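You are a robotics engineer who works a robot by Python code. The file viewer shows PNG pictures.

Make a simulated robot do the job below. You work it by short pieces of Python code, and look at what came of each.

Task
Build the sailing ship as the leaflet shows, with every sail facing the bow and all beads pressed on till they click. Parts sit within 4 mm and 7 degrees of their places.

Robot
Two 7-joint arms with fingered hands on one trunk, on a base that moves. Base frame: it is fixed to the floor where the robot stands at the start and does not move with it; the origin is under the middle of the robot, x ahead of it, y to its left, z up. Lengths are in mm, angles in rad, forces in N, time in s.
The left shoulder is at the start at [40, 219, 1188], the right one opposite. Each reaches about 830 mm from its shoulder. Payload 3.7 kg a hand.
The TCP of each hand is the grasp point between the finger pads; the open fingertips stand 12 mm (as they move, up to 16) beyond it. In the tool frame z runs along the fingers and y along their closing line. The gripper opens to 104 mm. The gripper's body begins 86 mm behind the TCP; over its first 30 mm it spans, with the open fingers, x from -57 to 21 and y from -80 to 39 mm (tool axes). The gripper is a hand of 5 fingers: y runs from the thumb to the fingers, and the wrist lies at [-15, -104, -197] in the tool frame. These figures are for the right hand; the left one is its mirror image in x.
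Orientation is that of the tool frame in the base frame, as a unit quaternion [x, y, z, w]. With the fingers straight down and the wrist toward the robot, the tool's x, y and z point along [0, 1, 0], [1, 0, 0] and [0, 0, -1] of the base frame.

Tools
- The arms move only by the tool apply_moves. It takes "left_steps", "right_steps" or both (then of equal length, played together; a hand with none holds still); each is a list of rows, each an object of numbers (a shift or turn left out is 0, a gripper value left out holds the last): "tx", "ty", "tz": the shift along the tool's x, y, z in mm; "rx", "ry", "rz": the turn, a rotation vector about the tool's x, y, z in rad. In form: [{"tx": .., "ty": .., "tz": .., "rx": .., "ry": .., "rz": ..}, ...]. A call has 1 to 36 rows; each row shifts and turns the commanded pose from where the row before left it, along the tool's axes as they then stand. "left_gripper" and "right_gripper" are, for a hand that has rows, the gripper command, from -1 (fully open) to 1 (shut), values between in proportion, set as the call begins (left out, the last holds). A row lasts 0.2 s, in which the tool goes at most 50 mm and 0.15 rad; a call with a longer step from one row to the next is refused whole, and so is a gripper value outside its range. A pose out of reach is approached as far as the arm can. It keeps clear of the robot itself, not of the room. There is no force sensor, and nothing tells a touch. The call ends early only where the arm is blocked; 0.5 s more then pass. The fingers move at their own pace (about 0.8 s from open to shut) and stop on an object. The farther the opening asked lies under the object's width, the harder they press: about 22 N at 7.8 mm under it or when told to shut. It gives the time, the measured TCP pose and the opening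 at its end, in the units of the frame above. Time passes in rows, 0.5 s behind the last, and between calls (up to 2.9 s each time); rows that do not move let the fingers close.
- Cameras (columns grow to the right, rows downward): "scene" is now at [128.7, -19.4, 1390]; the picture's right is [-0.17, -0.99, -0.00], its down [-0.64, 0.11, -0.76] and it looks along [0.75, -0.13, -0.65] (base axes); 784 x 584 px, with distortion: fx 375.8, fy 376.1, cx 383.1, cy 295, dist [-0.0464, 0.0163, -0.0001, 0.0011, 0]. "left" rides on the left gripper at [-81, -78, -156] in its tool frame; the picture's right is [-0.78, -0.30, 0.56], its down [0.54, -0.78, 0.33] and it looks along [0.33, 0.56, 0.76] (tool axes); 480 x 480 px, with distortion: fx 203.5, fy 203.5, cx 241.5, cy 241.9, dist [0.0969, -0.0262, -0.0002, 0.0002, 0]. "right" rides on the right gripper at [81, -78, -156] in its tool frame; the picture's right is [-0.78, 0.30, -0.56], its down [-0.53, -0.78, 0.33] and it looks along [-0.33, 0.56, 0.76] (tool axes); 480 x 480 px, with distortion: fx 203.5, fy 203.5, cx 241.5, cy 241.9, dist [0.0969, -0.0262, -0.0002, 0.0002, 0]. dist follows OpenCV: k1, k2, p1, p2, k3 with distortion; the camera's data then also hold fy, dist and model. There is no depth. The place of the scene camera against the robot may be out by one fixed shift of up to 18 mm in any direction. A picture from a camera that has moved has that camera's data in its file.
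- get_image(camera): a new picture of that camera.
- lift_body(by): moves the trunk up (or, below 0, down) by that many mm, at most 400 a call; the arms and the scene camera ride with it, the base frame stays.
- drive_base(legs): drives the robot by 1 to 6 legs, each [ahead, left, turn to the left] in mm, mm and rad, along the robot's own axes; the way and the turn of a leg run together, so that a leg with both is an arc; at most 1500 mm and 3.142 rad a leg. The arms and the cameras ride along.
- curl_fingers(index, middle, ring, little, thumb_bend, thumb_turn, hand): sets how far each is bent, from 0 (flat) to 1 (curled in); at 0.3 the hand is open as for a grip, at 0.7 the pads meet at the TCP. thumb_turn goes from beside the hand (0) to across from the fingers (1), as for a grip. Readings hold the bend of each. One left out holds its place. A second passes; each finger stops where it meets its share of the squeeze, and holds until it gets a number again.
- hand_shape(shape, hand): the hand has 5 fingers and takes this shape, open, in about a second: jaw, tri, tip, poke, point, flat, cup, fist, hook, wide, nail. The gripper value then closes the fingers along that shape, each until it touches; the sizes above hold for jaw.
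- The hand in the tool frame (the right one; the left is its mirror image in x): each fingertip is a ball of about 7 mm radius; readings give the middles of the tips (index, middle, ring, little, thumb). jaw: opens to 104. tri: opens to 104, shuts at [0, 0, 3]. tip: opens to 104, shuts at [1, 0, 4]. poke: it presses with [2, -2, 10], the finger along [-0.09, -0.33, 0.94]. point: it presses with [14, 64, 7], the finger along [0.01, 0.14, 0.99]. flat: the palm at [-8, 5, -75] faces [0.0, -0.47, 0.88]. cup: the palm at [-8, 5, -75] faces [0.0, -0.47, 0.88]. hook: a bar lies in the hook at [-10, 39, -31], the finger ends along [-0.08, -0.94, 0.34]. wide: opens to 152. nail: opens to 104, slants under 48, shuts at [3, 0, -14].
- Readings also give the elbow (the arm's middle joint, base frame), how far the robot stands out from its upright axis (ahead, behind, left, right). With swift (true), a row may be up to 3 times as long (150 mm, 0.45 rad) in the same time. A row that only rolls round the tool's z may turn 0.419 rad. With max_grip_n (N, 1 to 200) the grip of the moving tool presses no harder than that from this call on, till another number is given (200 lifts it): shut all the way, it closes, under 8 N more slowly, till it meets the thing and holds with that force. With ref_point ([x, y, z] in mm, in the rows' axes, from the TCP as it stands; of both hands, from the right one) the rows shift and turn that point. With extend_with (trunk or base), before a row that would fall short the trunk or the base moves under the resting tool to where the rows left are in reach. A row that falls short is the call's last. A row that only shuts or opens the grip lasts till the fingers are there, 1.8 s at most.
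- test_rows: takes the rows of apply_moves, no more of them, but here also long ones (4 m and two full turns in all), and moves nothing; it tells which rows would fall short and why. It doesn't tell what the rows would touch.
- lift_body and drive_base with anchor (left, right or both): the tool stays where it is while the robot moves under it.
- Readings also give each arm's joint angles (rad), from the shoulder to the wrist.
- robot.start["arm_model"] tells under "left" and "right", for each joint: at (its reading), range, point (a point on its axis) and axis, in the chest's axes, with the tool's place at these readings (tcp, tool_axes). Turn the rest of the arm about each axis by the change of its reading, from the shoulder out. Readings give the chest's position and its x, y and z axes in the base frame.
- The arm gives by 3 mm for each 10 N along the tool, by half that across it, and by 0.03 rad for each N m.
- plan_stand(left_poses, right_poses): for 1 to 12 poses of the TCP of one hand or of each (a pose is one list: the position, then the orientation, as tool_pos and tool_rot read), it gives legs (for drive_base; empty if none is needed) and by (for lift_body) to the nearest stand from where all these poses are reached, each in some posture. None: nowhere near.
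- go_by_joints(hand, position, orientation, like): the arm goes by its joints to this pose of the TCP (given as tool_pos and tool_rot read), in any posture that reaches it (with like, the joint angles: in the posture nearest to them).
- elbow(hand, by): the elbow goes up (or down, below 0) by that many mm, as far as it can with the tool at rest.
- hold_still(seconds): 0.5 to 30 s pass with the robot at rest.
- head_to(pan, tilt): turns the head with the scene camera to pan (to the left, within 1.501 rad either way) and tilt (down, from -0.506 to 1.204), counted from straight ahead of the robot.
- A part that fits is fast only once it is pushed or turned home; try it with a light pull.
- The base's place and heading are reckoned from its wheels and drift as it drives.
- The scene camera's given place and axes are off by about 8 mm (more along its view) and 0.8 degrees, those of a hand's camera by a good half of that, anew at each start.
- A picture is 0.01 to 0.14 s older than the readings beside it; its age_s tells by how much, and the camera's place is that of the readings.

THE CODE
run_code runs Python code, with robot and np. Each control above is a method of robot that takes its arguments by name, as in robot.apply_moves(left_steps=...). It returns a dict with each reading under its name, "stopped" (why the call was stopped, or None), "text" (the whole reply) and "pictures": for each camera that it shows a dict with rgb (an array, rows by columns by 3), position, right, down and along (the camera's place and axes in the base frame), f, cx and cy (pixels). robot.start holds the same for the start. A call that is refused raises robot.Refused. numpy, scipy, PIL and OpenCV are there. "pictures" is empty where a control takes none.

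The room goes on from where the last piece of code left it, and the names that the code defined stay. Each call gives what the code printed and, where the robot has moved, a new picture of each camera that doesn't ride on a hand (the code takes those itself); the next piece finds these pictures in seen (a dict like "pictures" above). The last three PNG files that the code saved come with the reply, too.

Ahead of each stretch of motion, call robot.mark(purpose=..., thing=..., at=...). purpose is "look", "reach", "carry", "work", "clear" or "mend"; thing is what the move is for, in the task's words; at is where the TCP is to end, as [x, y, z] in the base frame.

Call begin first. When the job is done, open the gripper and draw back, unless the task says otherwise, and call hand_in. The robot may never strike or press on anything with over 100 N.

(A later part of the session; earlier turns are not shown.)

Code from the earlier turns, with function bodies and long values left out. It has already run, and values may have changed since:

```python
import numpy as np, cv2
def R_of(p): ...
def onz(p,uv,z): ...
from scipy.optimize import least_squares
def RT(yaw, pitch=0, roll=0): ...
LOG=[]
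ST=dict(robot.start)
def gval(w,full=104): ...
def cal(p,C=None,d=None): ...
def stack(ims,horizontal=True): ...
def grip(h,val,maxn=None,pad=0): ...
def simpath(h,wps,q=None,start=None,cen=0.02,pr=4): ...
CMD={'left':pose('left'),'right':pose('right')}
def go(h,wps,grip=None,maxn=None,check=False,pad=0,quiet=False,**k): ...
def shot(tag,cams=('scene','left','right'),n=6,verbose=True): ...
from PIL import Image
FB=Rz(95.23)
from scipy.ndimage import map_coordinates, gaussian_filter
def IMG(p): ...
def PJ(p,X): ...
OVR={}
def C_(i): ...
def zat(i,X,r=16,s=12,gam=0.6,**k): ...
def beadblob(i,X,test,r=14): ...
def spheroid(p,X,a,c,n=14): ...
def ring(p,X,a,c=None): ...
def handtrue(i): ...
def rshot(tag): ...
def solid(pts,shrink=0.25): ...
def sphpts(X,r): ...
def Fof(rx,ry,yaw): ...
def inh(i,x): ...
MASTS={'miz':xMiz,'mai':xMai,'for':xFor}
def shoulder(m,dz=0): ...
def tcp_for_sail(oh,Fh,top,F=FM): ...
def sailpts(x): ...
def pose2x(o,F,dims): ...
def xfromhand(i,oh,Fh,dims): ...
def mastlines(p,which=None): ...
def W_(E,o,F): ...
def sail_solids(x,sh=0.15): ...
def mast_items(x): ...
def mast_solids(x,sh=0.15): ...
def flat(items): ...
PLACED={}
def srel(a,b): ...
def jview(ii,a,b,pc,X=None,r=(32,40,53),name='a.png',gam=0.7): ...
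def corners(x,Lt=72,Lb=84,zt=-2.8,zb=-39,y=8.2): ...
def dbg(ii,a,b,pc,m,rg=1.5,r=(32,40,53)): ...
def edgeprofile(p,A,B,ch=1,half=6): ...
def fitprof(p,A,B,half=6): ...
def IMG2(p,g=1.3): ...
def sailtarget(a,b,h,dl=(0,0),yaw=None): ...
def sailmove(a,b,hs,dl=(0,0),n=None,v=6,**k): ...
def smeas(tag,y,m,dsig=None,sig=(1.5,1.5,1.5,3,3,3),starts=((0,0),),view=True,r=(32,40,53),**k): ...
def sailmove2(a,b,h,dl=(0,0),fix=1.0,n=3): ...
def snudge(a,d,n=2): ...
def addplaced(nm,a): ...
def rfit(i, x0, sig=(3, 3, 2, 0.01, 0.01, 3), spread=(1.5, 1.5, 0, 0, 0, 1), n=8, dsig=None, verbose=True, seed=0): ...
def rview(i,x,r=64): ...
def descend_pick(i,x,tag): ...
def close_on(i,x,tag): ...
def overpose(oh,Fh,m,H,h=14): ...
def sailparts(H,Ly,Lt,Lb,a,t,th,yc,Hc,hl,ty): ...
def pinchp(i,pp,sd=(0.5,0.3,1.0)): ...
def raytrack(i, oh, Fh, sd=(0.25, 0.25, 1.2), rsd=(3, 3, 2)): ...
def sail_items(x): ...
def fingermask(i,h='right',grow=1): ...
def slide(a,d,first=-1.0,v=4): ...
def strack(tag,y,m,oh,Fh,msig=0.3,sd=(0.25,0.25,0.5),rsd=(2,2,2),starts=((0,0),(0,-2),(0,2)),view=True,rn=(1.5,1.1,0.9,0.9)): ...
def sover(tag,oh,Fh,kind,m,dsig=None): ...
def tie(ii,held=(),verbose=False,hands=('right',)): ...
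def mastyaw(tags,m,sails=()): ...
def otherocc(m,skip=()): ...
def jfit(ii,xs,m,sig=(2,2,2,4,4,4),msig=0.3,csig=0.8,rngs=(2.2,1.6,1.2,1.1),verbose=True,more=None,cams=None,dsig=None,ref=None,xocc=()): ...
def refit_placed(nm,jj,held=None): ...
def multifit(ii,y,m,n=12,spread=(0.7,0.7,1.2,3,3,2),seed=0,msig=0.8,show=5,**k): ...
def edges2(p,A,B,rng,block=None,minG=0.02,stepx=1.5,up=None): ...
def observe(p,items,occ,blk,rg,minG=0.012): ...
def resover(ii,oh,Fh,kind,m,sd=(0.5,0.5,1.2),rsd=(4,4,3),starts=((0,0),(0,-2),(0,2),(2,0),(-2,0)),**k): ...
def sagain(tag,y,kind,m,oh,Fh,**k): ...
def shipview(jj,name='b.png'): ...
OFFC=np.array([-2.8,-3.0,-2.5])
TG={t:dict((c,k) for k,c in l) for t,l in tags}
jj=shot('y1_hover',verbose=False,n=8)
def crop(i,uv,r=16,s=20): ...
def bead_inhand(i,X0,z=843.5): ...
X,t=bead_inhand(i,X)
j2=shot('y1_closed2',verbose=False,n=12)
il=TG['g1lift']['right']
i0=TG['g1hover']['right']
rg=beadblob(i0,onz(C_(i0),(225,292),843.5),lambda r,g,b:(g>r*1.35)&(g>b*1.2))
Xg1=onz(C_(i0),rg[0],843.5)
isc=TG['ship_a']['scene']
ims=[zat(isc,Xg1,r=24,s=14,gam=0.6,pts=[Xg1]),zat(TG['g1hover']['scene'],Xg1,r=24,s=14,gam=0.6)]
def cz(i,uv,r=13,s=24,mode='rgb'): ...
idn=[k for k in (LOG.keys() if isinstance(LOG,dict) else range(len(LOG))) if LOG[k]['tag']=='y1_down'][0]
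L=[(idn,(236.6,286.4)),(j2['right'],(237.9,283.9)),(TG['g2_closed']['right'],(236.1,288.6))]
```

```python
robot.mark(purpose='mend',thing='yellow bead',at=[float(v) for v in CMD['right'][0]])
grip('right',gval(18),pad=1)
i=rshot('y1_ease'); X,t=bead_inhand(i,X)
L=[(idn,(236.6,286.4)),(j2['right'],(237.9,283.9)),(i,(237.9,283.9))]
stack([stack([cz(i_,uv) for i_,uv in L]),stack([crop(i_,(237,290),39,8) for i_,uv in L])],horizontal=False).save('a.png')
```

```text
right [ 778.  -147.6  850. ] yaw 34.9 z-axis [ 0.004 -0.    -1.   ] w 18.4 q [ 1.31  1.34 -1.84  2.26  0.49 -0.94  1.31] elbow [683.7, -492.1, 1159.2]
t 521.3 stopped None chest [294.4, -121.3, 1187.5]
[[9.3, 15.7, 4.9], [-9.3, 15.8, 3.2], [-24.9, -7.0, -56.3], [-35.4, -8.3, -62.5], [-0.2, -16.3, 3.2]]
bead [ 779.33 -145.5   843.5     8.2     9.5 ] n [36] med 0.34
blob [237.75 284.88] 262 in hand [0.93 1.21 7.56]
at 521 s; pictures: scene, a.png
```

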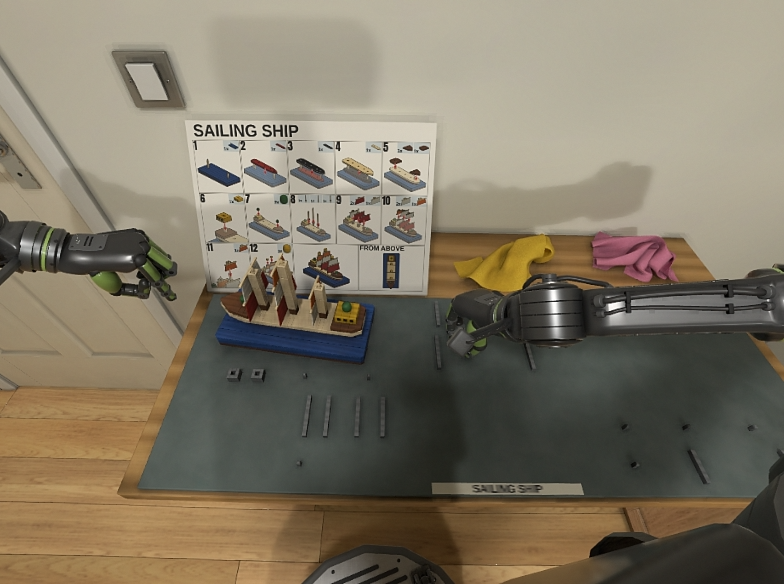

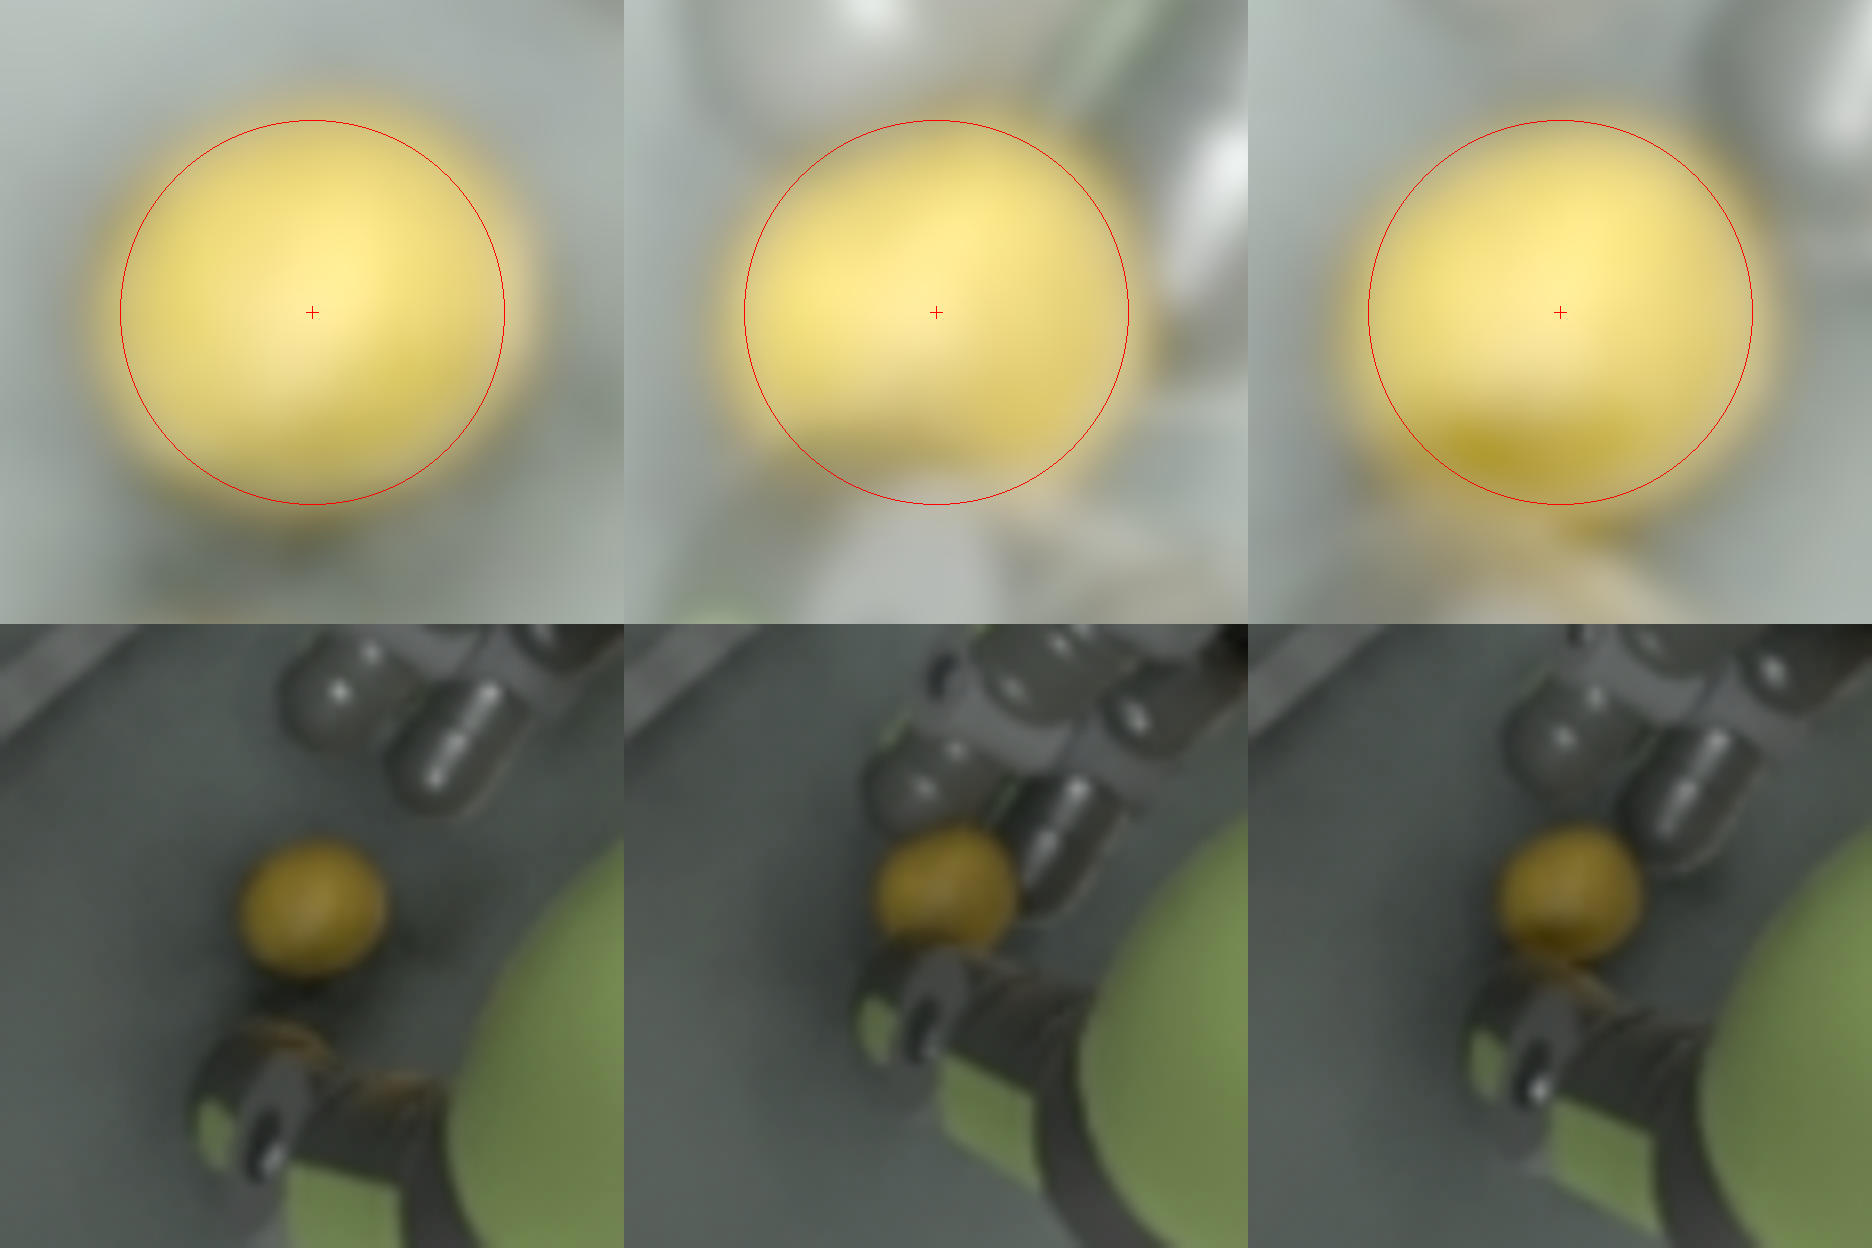

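```python
robot.mark(purpose='reach',thing='yellow bead',at=[float(v) for v in CMD['right'][0]])
iE=i
grip('right',1.0,6,pad=1)
i=rshot('y1_closed3'); X,t=bead_inhand(i,X)
L=[(iE,(237.7,284.6)),(j2['right'],(237.7,284.6)),(i,(237.7,284.6))]
stack([stack([cz(i_,uv) for i_,uv in L]),stack([crop(i_,(237,290),39,8) for i_,uv in L])],horizontal=False).save('a.png')
```

```text
right [ 777.8 -147.7  849.9] yaw 34.9 z-axis [ 0.004 -0.    -1.   ] w 5.3 q [ 1.3   1.34 -1.84  2.26  0.49 -0.94  1.31] elbow [683.7, -492.1, 1159.2]
t 522.4 stopped None chest [294.4, -121.3, 1187.5]
[[8.6, 8.0, 4.5], [-7.6, 10.6, 4.2], [-24.7, -7.0, -58.4], [-35.8, -8.2, -63.7], [-0.4, -12.7, 2.0]]
bead [ 779.65 -145.32  843.5     8.2     9.5 ] n [36] med 0.57
blob [238.62 283.64] 215 in hand [0.9  1.76 7.43]
at 522 s; pictures: scene, a.png
```

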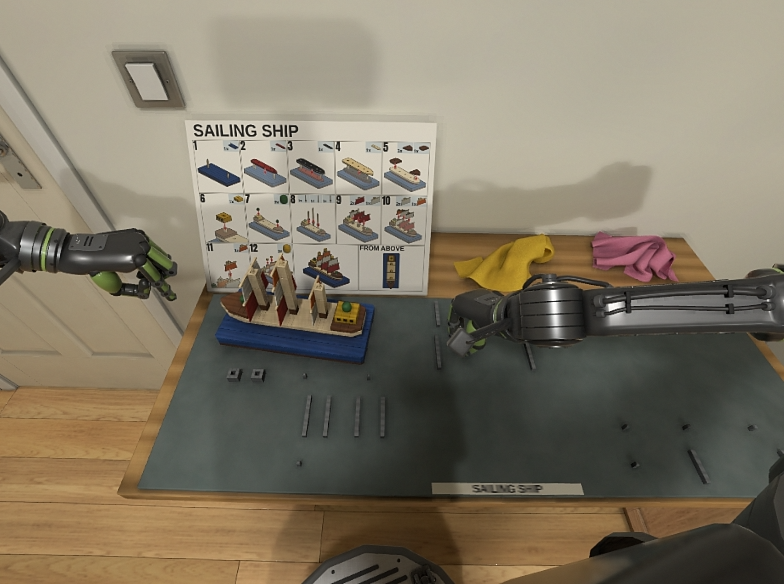

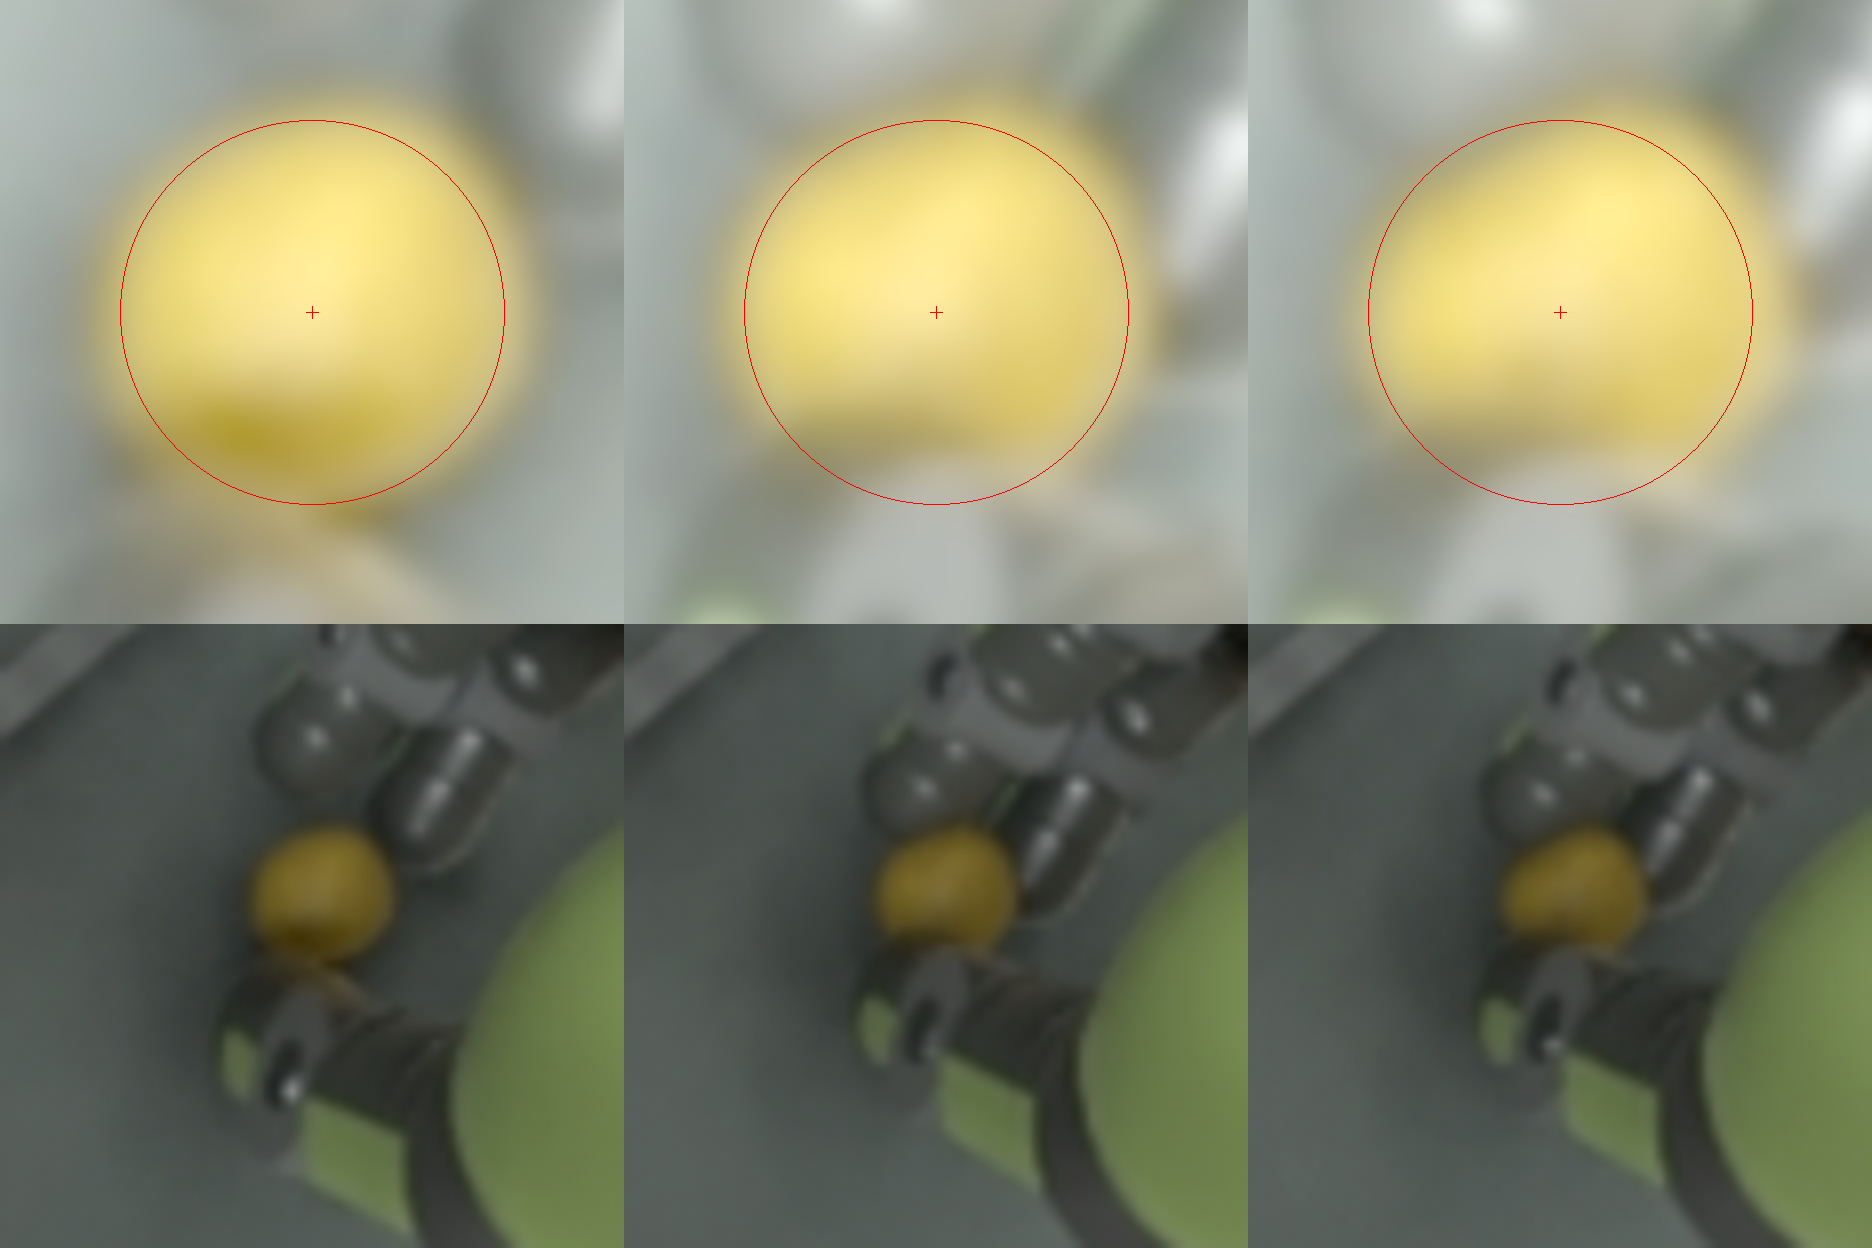

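```python
TB1=np.array([1.0,1.4,7.4])
Rt=RT(5); tgt=shoulder('for')+[0,0,8.7+7+12]
pt=tgt-Rt@TB1-OFFC; print(pt)
c,Q=CMD['right']
wps=[(c+[0,0,45],Q),((778,-90,985),RT(27)),((768,40,1045),RT(12)),((755,150,1048),RT(6)),(pt+[0,0,22],Rt),(pt,Rt)]
simpath('right',wps,pr=4)
robot.mark(purpose='carry',thing='yellow bead',at=[float(v) for v in pt])
go('right',wps,check=True,pad=1)
print(ST['right_fingertips'])
ii=shot('y1_over',verbose=False,n=10); tie(ii,[sphpts(tgt,11)])
def pinlines(m,b=None):
    b=MASTS[m] if b is None else b; Fm=Fof(*b[3:6]); return b[:3]+Fm@[0,0,b[6]],b[:3]+Fm@[0,0,b[6]+8.7]
def bview(ii,X,m,r=22,s=14,gam=0.6,name='a.png',extra=None):
    p0,p1=pinlines(m); cen=0.5*(X+p1); top=[];bot=[]
    for i in ii.values():
        top.append(zat(i,cen,r=r,s=s,gam=gam,lines=[ring(C_(i),X,7.5,7.8),[p0,p1]]+(extra or []),pts=[X,p1])); bot.append(zat(i,cen,r=r,s=s,gam=gam))
    stack([stack(top),stack(bot)],horizontal=False).save(name)
p_,R_=handtrue(ii['right']); X=p_+R_@TB1; print(np.round(FB.T@(X-shoulder('for')),2)); bview(ii,X,'for')
```

```text
[ 749.3098828   183.54165807 1006.93289257]
[ 778. -148.  850.] 35 [ 1.3   1.33 -1.84  2.25  0.49 -0.93  1.31] err 0.0 elbow [ 684. -491. 1158.]
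[ 780. -139.  908.] 34 [ 1.43  1.36 -1.76  2.32  0.71 -1.05  1.21] err 0.0 elbow [ 682. -494. 1172.]
[ 779. -107.  959.] 29 [ 1.54  1.24 -1.66  2.34  0.86 -1.26  1.29] err 0.0 elbow [ 706. -463. 1182.]
[776. -64. 997.] 24 [ 1.62  1.04 -1.6   2.28  0.96 -1.46  1.43] err 0.0 elbow [ 736. -409. 1196.]
[ 772.   -9. 1022.] 18 [ 1.68  0.81 -1.59  2.14  1.02 -1.6   1.59] err 0.0 elbow [ 756. -337. 1214.]
[ 767.   46. 1043.] 12 [ 1.74  0.59 -1.6   1.96  1.09 -1.68  1.7 ] err 0.0 elbow [ 758. -269. 1235.]
[ 760.  106. 1047.] 8 [ 1.77  0.38 -1.64  1.75  1.12 -1.69  1.76] err 0.0 elbow [ 746. -204. 1247.]
[ 753.  163. 1039.] 6 [ 1.77  0.18 -1.68  1.51  1.14 -1.66  1.78] err 0.0 elbow [ 724. -145. 1249.]
[ 749.  184. 1007.] 5 [ 1.73  0.11 -1.73  1.43  1.12 -1.61  1.81] err 0.0 elbow [ 715. -124. 1235.]
right t 526.5 at [ 746.1  184.1 1005.4] yaw 5.4 meas-cmd [-3.2  0.6 -1.5] deg [ 0.26 -0.39  0.35] w 6.1 q [ 1.66  0.12 -1.64  1.46  1.03 -1.68  1.8 ]
[[8.6, 8.0, 4.5], [-8.4, 9.1, 4.3], [-25.5, -4.1, -64.2], [-36.6, -6.0, -69.6], [0.6, -12.4, 2.8]]
[ 0.11 -1.41 26.59]
at 526 s; pictures: scene, a.png
```

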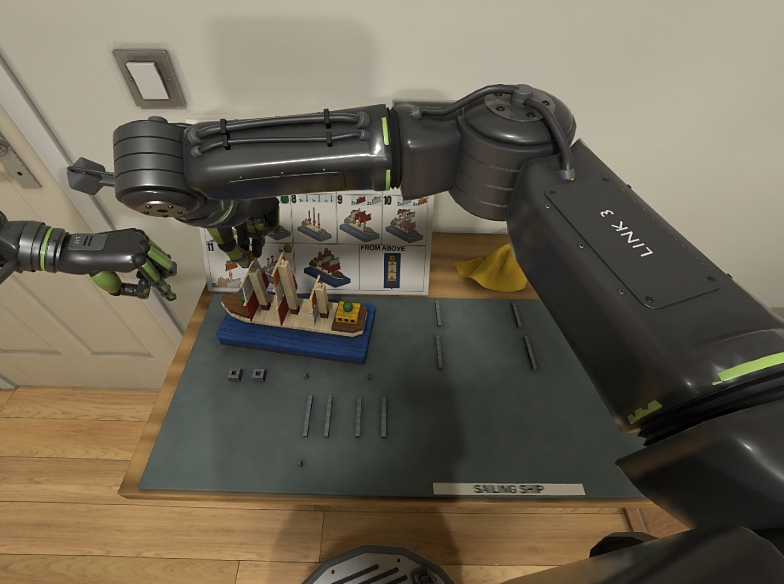

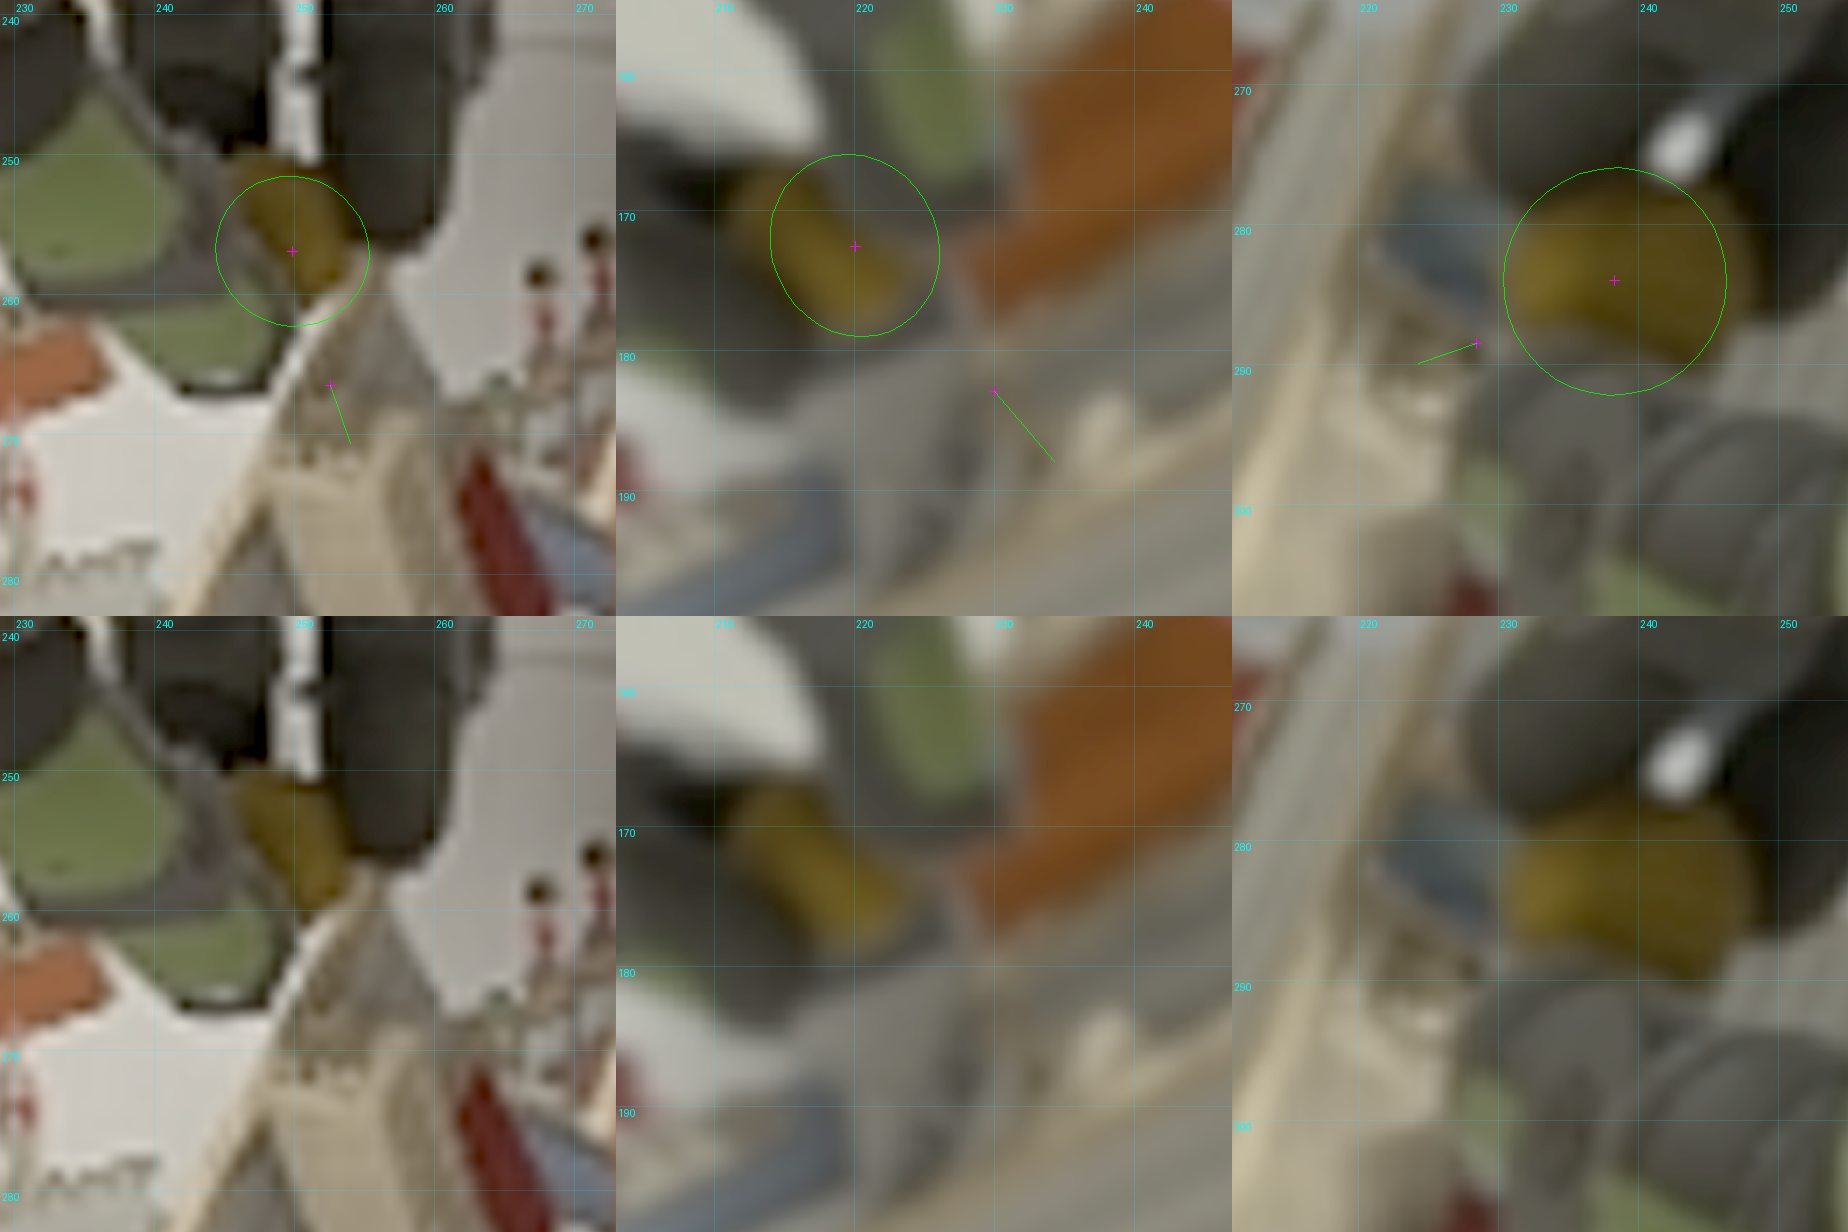

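```python
TOPS={'for':'white_for','mai':'orange_mai','miz':'orange_miz'}
def fit_top(ii,m,X=None,msig=0.7,store=True,verbose=True,csig=0.8):
    nm=TOPS[m]; x=PLACED.pop(nm)
    try:
        xo=[solid(sphpts(X,8.5))] if X is not None else ()
        rs=[jfit(ii,x+np.r_[FB@d,np.zeros(len(x)-3)],m,sig=(1,1,0.6,1.5,1.5,2),rngs=(1.8,1.3,1.0,0.9),msig=msig,csig=csig,xocc=xo,verbose=verbose and k==0) for k,d in enumerate([np.zeros(3),np.array([0.8,0,0]),np.array([-0.8,0,0])])]
    finally: PLACED[nm]=x
    a,b,pc,sc=max(rs,key=lambda q:q[3]); p0,p1=pinlines(m,b)
    if verbose: print([round(r[3]) for r in rs],'sail top - old',np.round(FB.T@(a[:3]-x[:3]),2),'sail top - mast shoulder',np.round(FB.T@(a[:3]-p0),2),'pin top',np.round(p1,2),'- old',np.round(FB.T@(p1-pinlines(m)[1]),2))
    return a,b,pc
a,b,pc=fit_top(ii,'for',X)
jview(ii,a,b,pc)
```

```text
n [177, 201, 263] med [0.21, 0.22, 0.25] score 300 mast d [-0.64 -0.12 -0.07] cam d [ 0.11 -0.24  0.16 -0.44 -0.71 -0.19] sd [0.28 0.22 0.21 0.39 0.51 0.29]
[300, 264, 304] sail top - old [-0.22  0.95  0.92] sail top - mast shoulder [-1.37  1.1   0.16] pin top [747.69 182.85 977.96] - old [ 1.16  0.06 -0.07]
at 526 s; pictures: a.png
```

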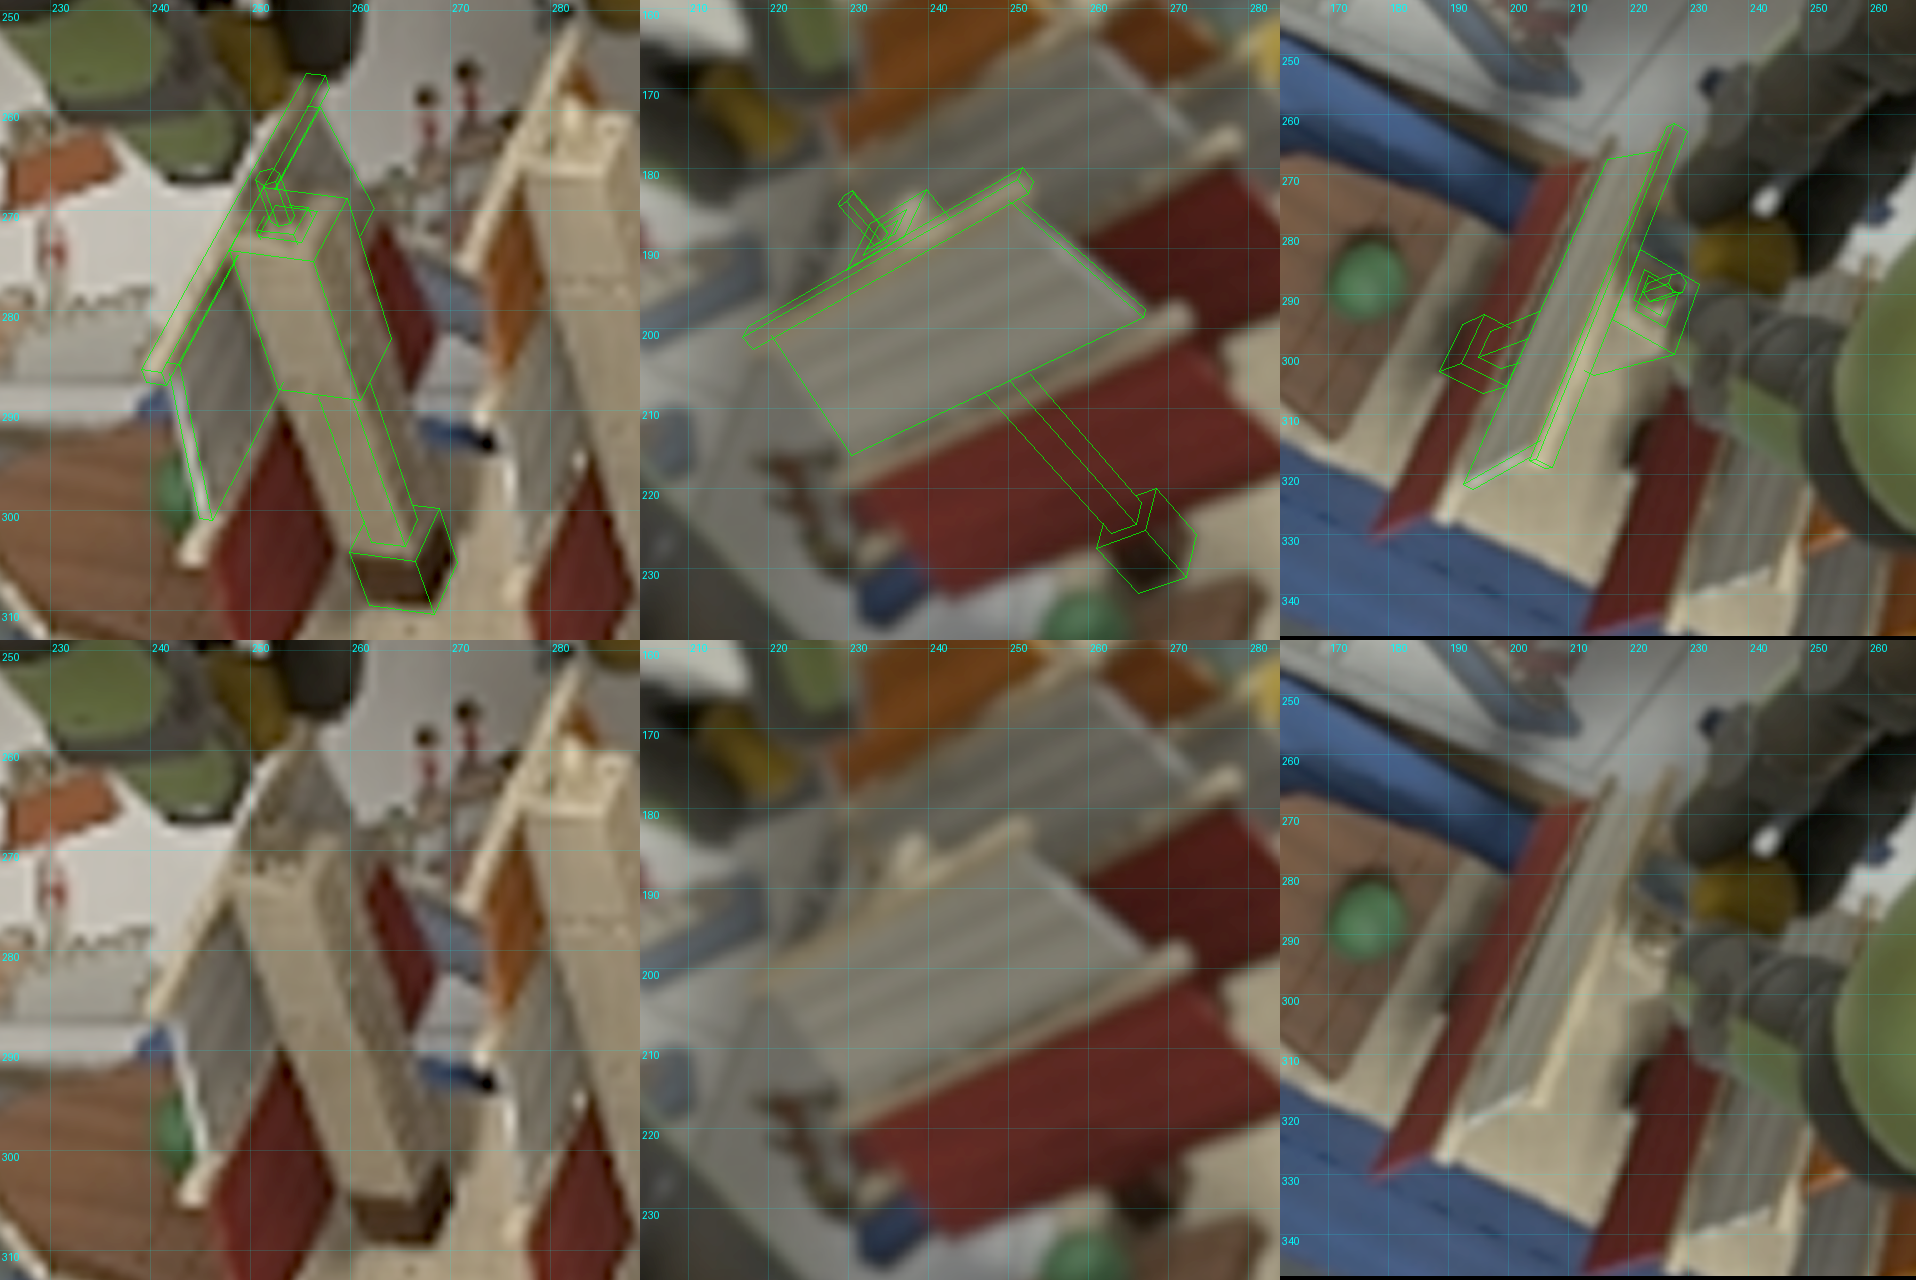

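```python
def pinview(i,m,r=8,s=36,gam=1.0,pc=None,X=None):
    p=C_(i) if pc is None else pc; p0,p1=pinlines(m); uv=PJ(p,0.5*(p0+p1))[0]
    a=np.asarray(LOG[i].get('f32',LOG[i]['rgb']),float); a=a/255 if a.max()>2 else a
    u=np.arange(-r*s,r*s)/s; U,V=np.meshgrid(uv[0]+u,uv[1]+u)
    o=np.stack([map_coordinates(a[...,k],[V,U],order=3) for k in range(3)],-1)
    lo,hi=np.percentile(o,2),np.percentile(o,99.9); o=((o-lo)/(hi-lo)).clip(0,1)**gam
    im=Image.fromarray((o*255).astype(np.uint8)); from PIL import ImageDraw; d=ImageDraw.Draw(im)
    T=lambda q:tuple((PJ(p,q)[0]-uv+r)*s)
    for q in (p0,p1)+((X,) if X is not None else ()):
        x_,y_=T(q); d.line([x_-8,y_,x_+8,y_],fill=(255,0,255)); d.line([x_,y_-8,x_,y_+8],fill=(255,0,255))
    d.line([T(p1+1.75*np.array([np.cos(t),np.sin(t),0])) for t in np.linspace(0,2*np.pi,25)],fill=(0,255,0))
    d.text((4,4),'%s %s %s  px/mm %.2f'%(m,LOG[i]['cam'],LOG[i]['tag'],p['f']/np.linalg.norm(p['position']-p1)),fill=(255,0,0)); return im
TG=lambda t:{LOG[k]['cam']:k for k in (LOG.keys() if isinstance(LOG,dict) else range(len(LOG))) if LOG[k]['tag']==t}
stack([stack([pinview(jj['scene'],'for'),pinview(jj['left'],'for'),pinview(TG('w2_rel')['right'],'for')]),
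       stack([pinview(ii['scene'],'for'),pinview(ii['left'],'for'),pinview(ii['right'],'for')])],horizontal=False).save('a.png')
```

```text
at 526 s; pictures: a.png
```

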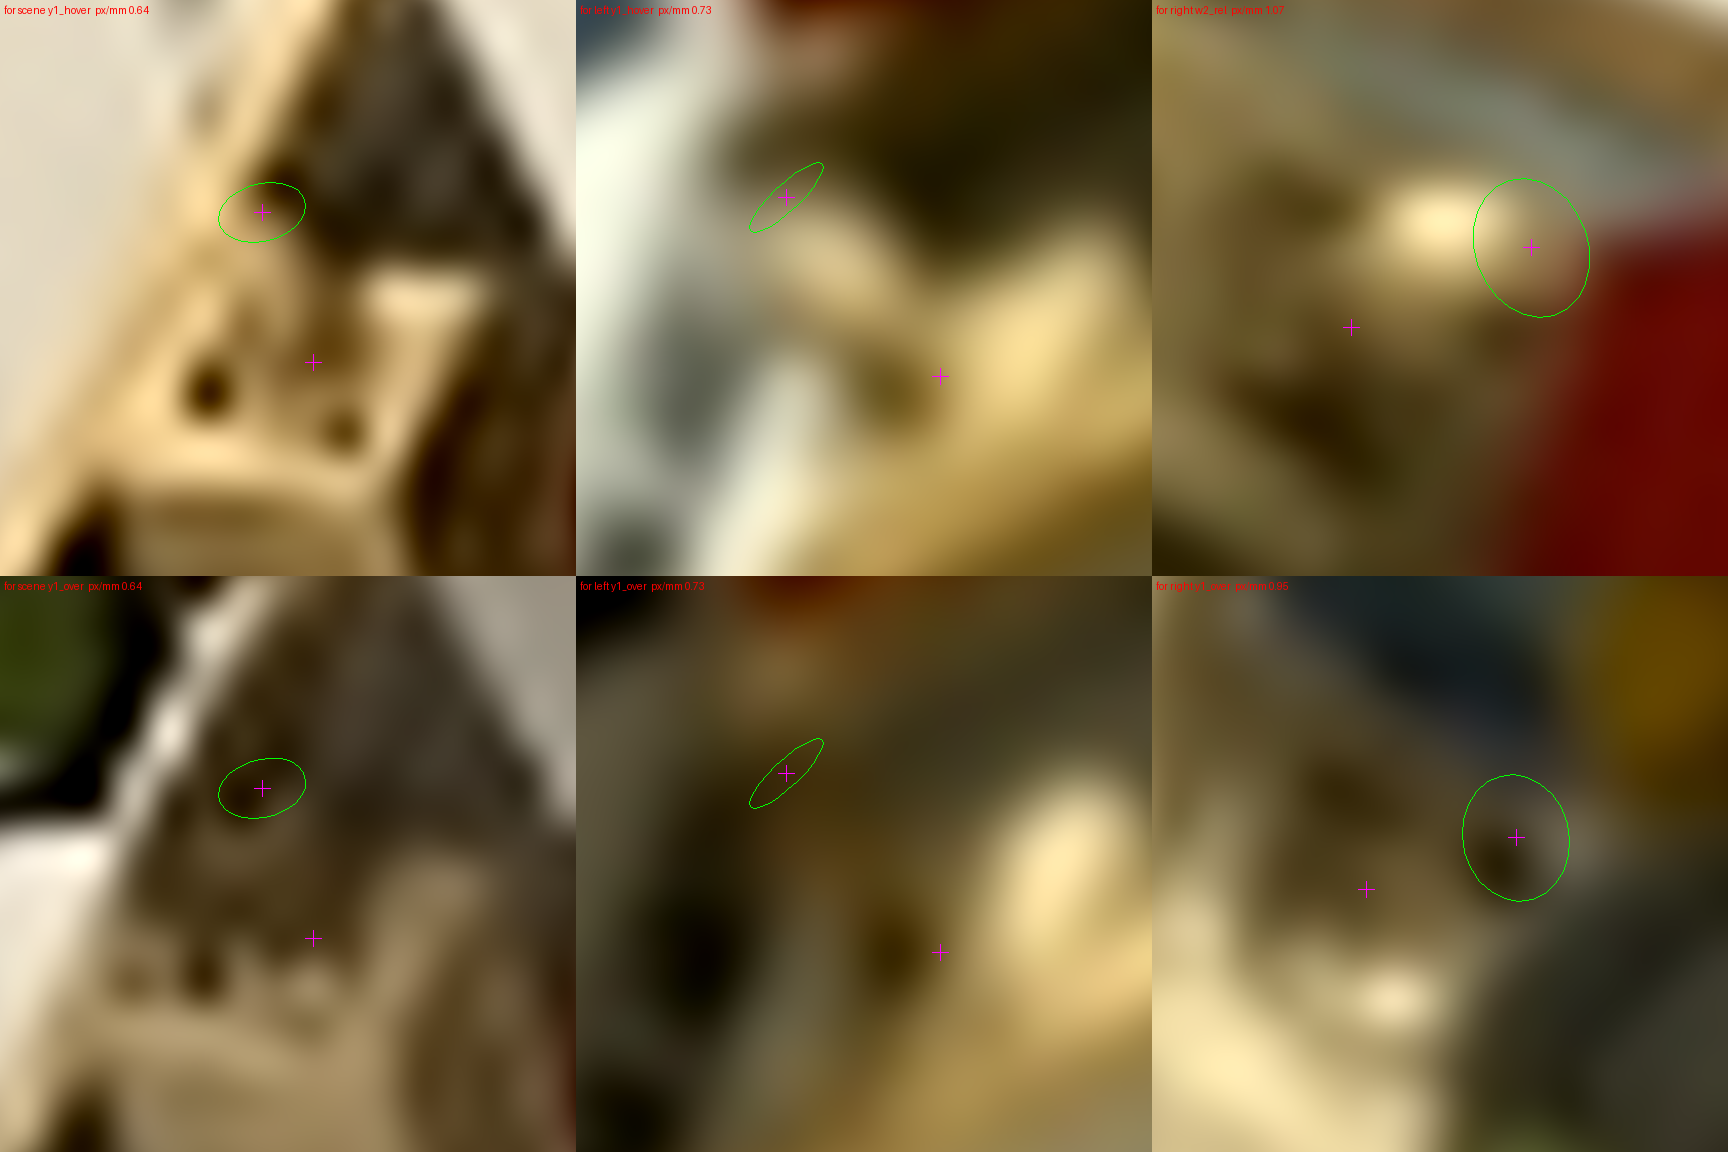

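```python
p0,p1=pinlines('for')
for nm_,S_,Xo in (('hover',{k:jj[k] for k in ('scene','left')},None),('w2_rel',TG('w2_rel'),None),('over',ii,X)):
    a_,b_,pc_=fit_top(S_,'for',Xo,verbose=False)
    print(nm_,'sail top',np.round(FB.T@(a_[:3]-p0),2),'lean',np.round(a_[3:6],1),'pin top',np.round(FB.T@(pinlines('for',b_)[1]-p1),2),'cam d',[np.round(FB.T@(q['position']-C_(i_)['position']),2).tolist() for q,i_ in zip(pc_,S_.values())])
for i_ in (jj['scene'],jj['left'],TG('w2_rel')['right'],ii['right']):
    p=C_(i_); print(LOG[i_]['cam'],np.round(p['position']),[np.round(PJ(p,p0+FB[:,k])[0]-PJ(p,p0)[0],2).tolist() for k in range(3)])
print(np.round(FB.T@(shoulder('for')-p0),2))
```

```text
hover sail top [0.67 1.14 0.97] lean [ 0.1 -0.5  5.3] pin top [1.49 0.14 0.  ] cam d [[0.13, 0.27, -0.22], [-0.71, 0.21, 0.63]]
w2_rel sail top [-0.52  0.73 -0.23] lean [ 0.2 -1.6  6.8] pin top [ 1.4  -0.25 -0.05] cam d [[0.12, -0.26, 0.24], [-0.22, 0.19, 0.03], [-0.05, 0.03, -0.0]]
over sail top [-0.32  1.15  0.09] lean [-0.   0.2  4.6] pin top [ 1.16  0.06 -0.07] cam d [[-0.09, -0.24, 0.19], [-0.35, 0.24, 0.14], [0.61, 0.07, -0.31]]
scene [ 410.  -92. 1370.] [[-0.64, -0.08], [-0.25, 0.47], [-0.16, -0.47]]
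left [ 570.  385. 1051.] [[-0.21, 0.44], [0.54, -0.32], [-0.48, -0.57]]
right [ 663.  254. 1131.] [[-0.86, -0.46], [-0.28, 0.97], [0.56, -0.24]]
right [ 666.  258. 1160.] [[-0.77, -0.43], [-0.33, 0.88], [0.47, -0.16]]
[0. 0. 0.]
at 526 s; pictures: none, as the robot has not moved
```

```python
def leanto(m,d):
    # lean the mast model so that its pin's top moves by d (s,w)
    b=MASTS[m].copy(); t=pinlines(m)[1]+FB@[d[0],d[1],0]
    def f(z): c=b.copy(); c[3:5]=z; return (pinlines(m,c)[1]-t)[:2]
    b[3:5]=least_squares(f,b[3:5]).x; MASTS[m]=b; return b
leanto('for',[1.15,0.2]); print(pinlines('for'))
from PIL import ImageDraw
def bz(i,X,p=None,r=12,s=26,pts=None,a=7.6,c=8.2,gam=0.8,lines=()):
    p=C_(i) if p is None else p; uv=PJ(p,X)[0]
    A=np.asarray(LOG[i].get('f32',LOG[i]['rgb']),float); A=A/255 if A.max()>2 else A
    u=np.arange(-r*s,r*s)/s; U,V=np.meshgrid(uv[0]+u,uv[1]+u)
    o=np.stack([map_coordinates(A[...,k],[V,U],order=3) for k in range(3)],-1)
    o=(o/np.percentile(o,85)).clip(0,1)**gam
    im=Image.fromarray((o*255).astype(np.uint8)); d=ImageDraw.Draw(im)
    S=(PJ(p,spheroid(p,X,a,c,36))-uv+r)*s
    for k,q in enumerate(S):
        d.ellipse([q[0]-1.5,q[1]-1.5,q[0]+1.5,q[1]+1.5],fill=(255,0,0))
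        if k%3==0 and pts is None: d.text((q[0]+3,q[1]+3),str(k),fill=(0,0,255))
    if pts is not None:
        for q in (pts-uv+r)*s: d.ellipse([q[0]-2.5,q[1]-2.5,q[0]+2.5,q[1]+2.5],fill=(0,200,255))
    for L in lines: d.line([tuple(q) for q in (PJ(p,np.array(L))-uv+r)*s],fill=(0,255,0))
    return im
obs=[(248.4,255.2),(217.6,172.1),(239.5,283.7)]
f=lambda x:np.concatenate([PJ(p,x)[0]-o for p,o in zip(pc,obs)])
Xb=least_squares(f,X).x; print(np.round(f(Xb),2),np.round(FB.T@(Xb-pinlines('for')[1]),2))
p_,R_=handtrue(ii['right']); print('in hand',np.round(R_.T@(Xb-(p_+pc[2]['position']-C_(ii['right'])['position'])),2))
stack([bz(i_,Xb,p) for i_,p in zip(ii.values(),pc)]).save('a.png')
```

```text
(array([747.54145509, 182.68286441, 969.32306039]), array([747.54821371, 182.82407567, 978.02191168]))
[-0.06  0.4   0.45 -0.47  0.01 -0.65] [ 0.37 -1.44 20.88]
in hand [1.82 1.35 4.1 ]
at 526 s; pictures: a.png
```

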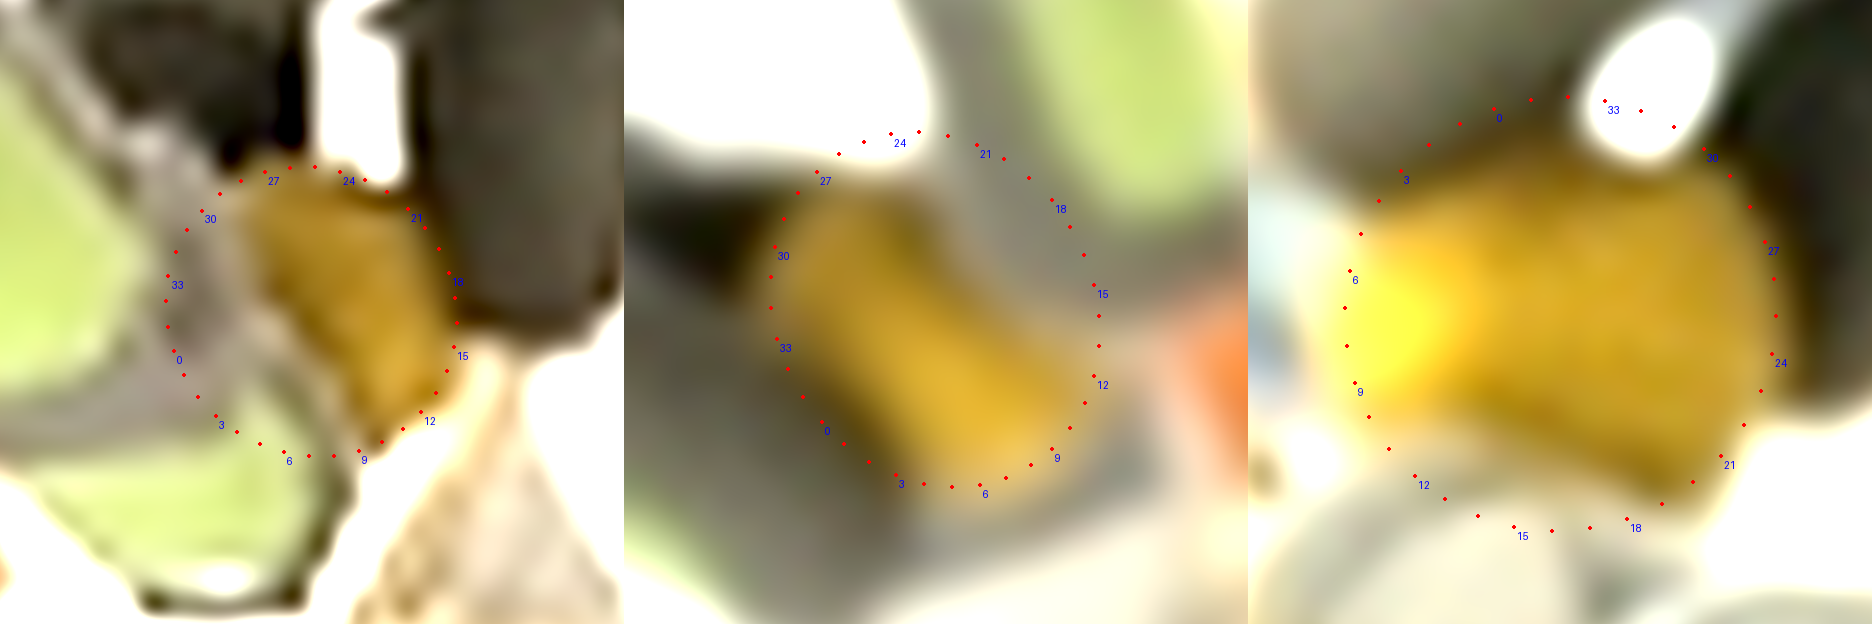

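```python
XC=R_of(pc[2])@(Xb+FB@[0,0.5,0]-pc[2]['position']); print(XC)
c,Q=CMD['right']; d=np.array([-0.3,1.6,-10.8])
go('right',[(c+FB@[d[0],d[1],-3],Q),(c+FB@d,Q)],v=4,v0=0.6,v1=0.6,blend=1,pad=1)
def bmeas(tag,Xg,m,XC,view=True):
    ii=shot(tag,verbose=False,n=12); tie(ii,[sphpts(Xg,11)])
    a,b,pc=fit_top(ii,m,Xg,msig=0.15,verbose=False)
    X=pc[2]['position']+R_of(pc[2]).T@XC; p0,p1=pinlines(m)
    print('bead - pin top',np.round(FB.T@(X-p1),2),'| sail top - shoulder',np.round(FB.T@(a[:3]-p0),2),'cam d',[np.round(FB.T@(q['position']-C_(i_)['position']),1).tolist() for q,i_ in zip(pc,ii.values())],[ST['right_fingertips'][k] for k in (0,1,4)])
    if view:
        stack([stack([bz(i_,X,p,r=18,s=17,pts=np.zeros((0,2)),lines=[[p0,p1]]) for i_,p in zip(ii.values(),pc)]),
           stack([zat(i_,X,r=18,s=17,gam=0.6) for i_ in ii.values()])],horizontal=False).save('a.png')
    return X,ii,pc,a
X,ii,pc,a=bmeas('y1_pin',Xb+FB@d,'for',XC)
```

```text
[ -2.01373459  39.04064397 191.58421231]
right t 527.7 at [744.3 183.  995.9] yaw 4.9 meas-cmd [-3.4 -0.1 -0.2] deg [ 0.01 -0.32 -0.06] w 6.2 q [ 1.64  0.12 -1.64  1.46  1.02 -1.68  1.82]
bead - pin top [-1.08  0.9  11.35] | sail top - shoulder [-2.39  0.94 -0.94] cam d [[-0.4, -0.6, 0.5], [-0.5, 0.5, -0.0], [0.3, 0.1, -0.2]] [[9.1, 8.6, 4.2], [-8.6, 10.9, 3.5], [-1.4, -12.2, 3.3]]
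at 528 s; pictures: scene, a.png
```

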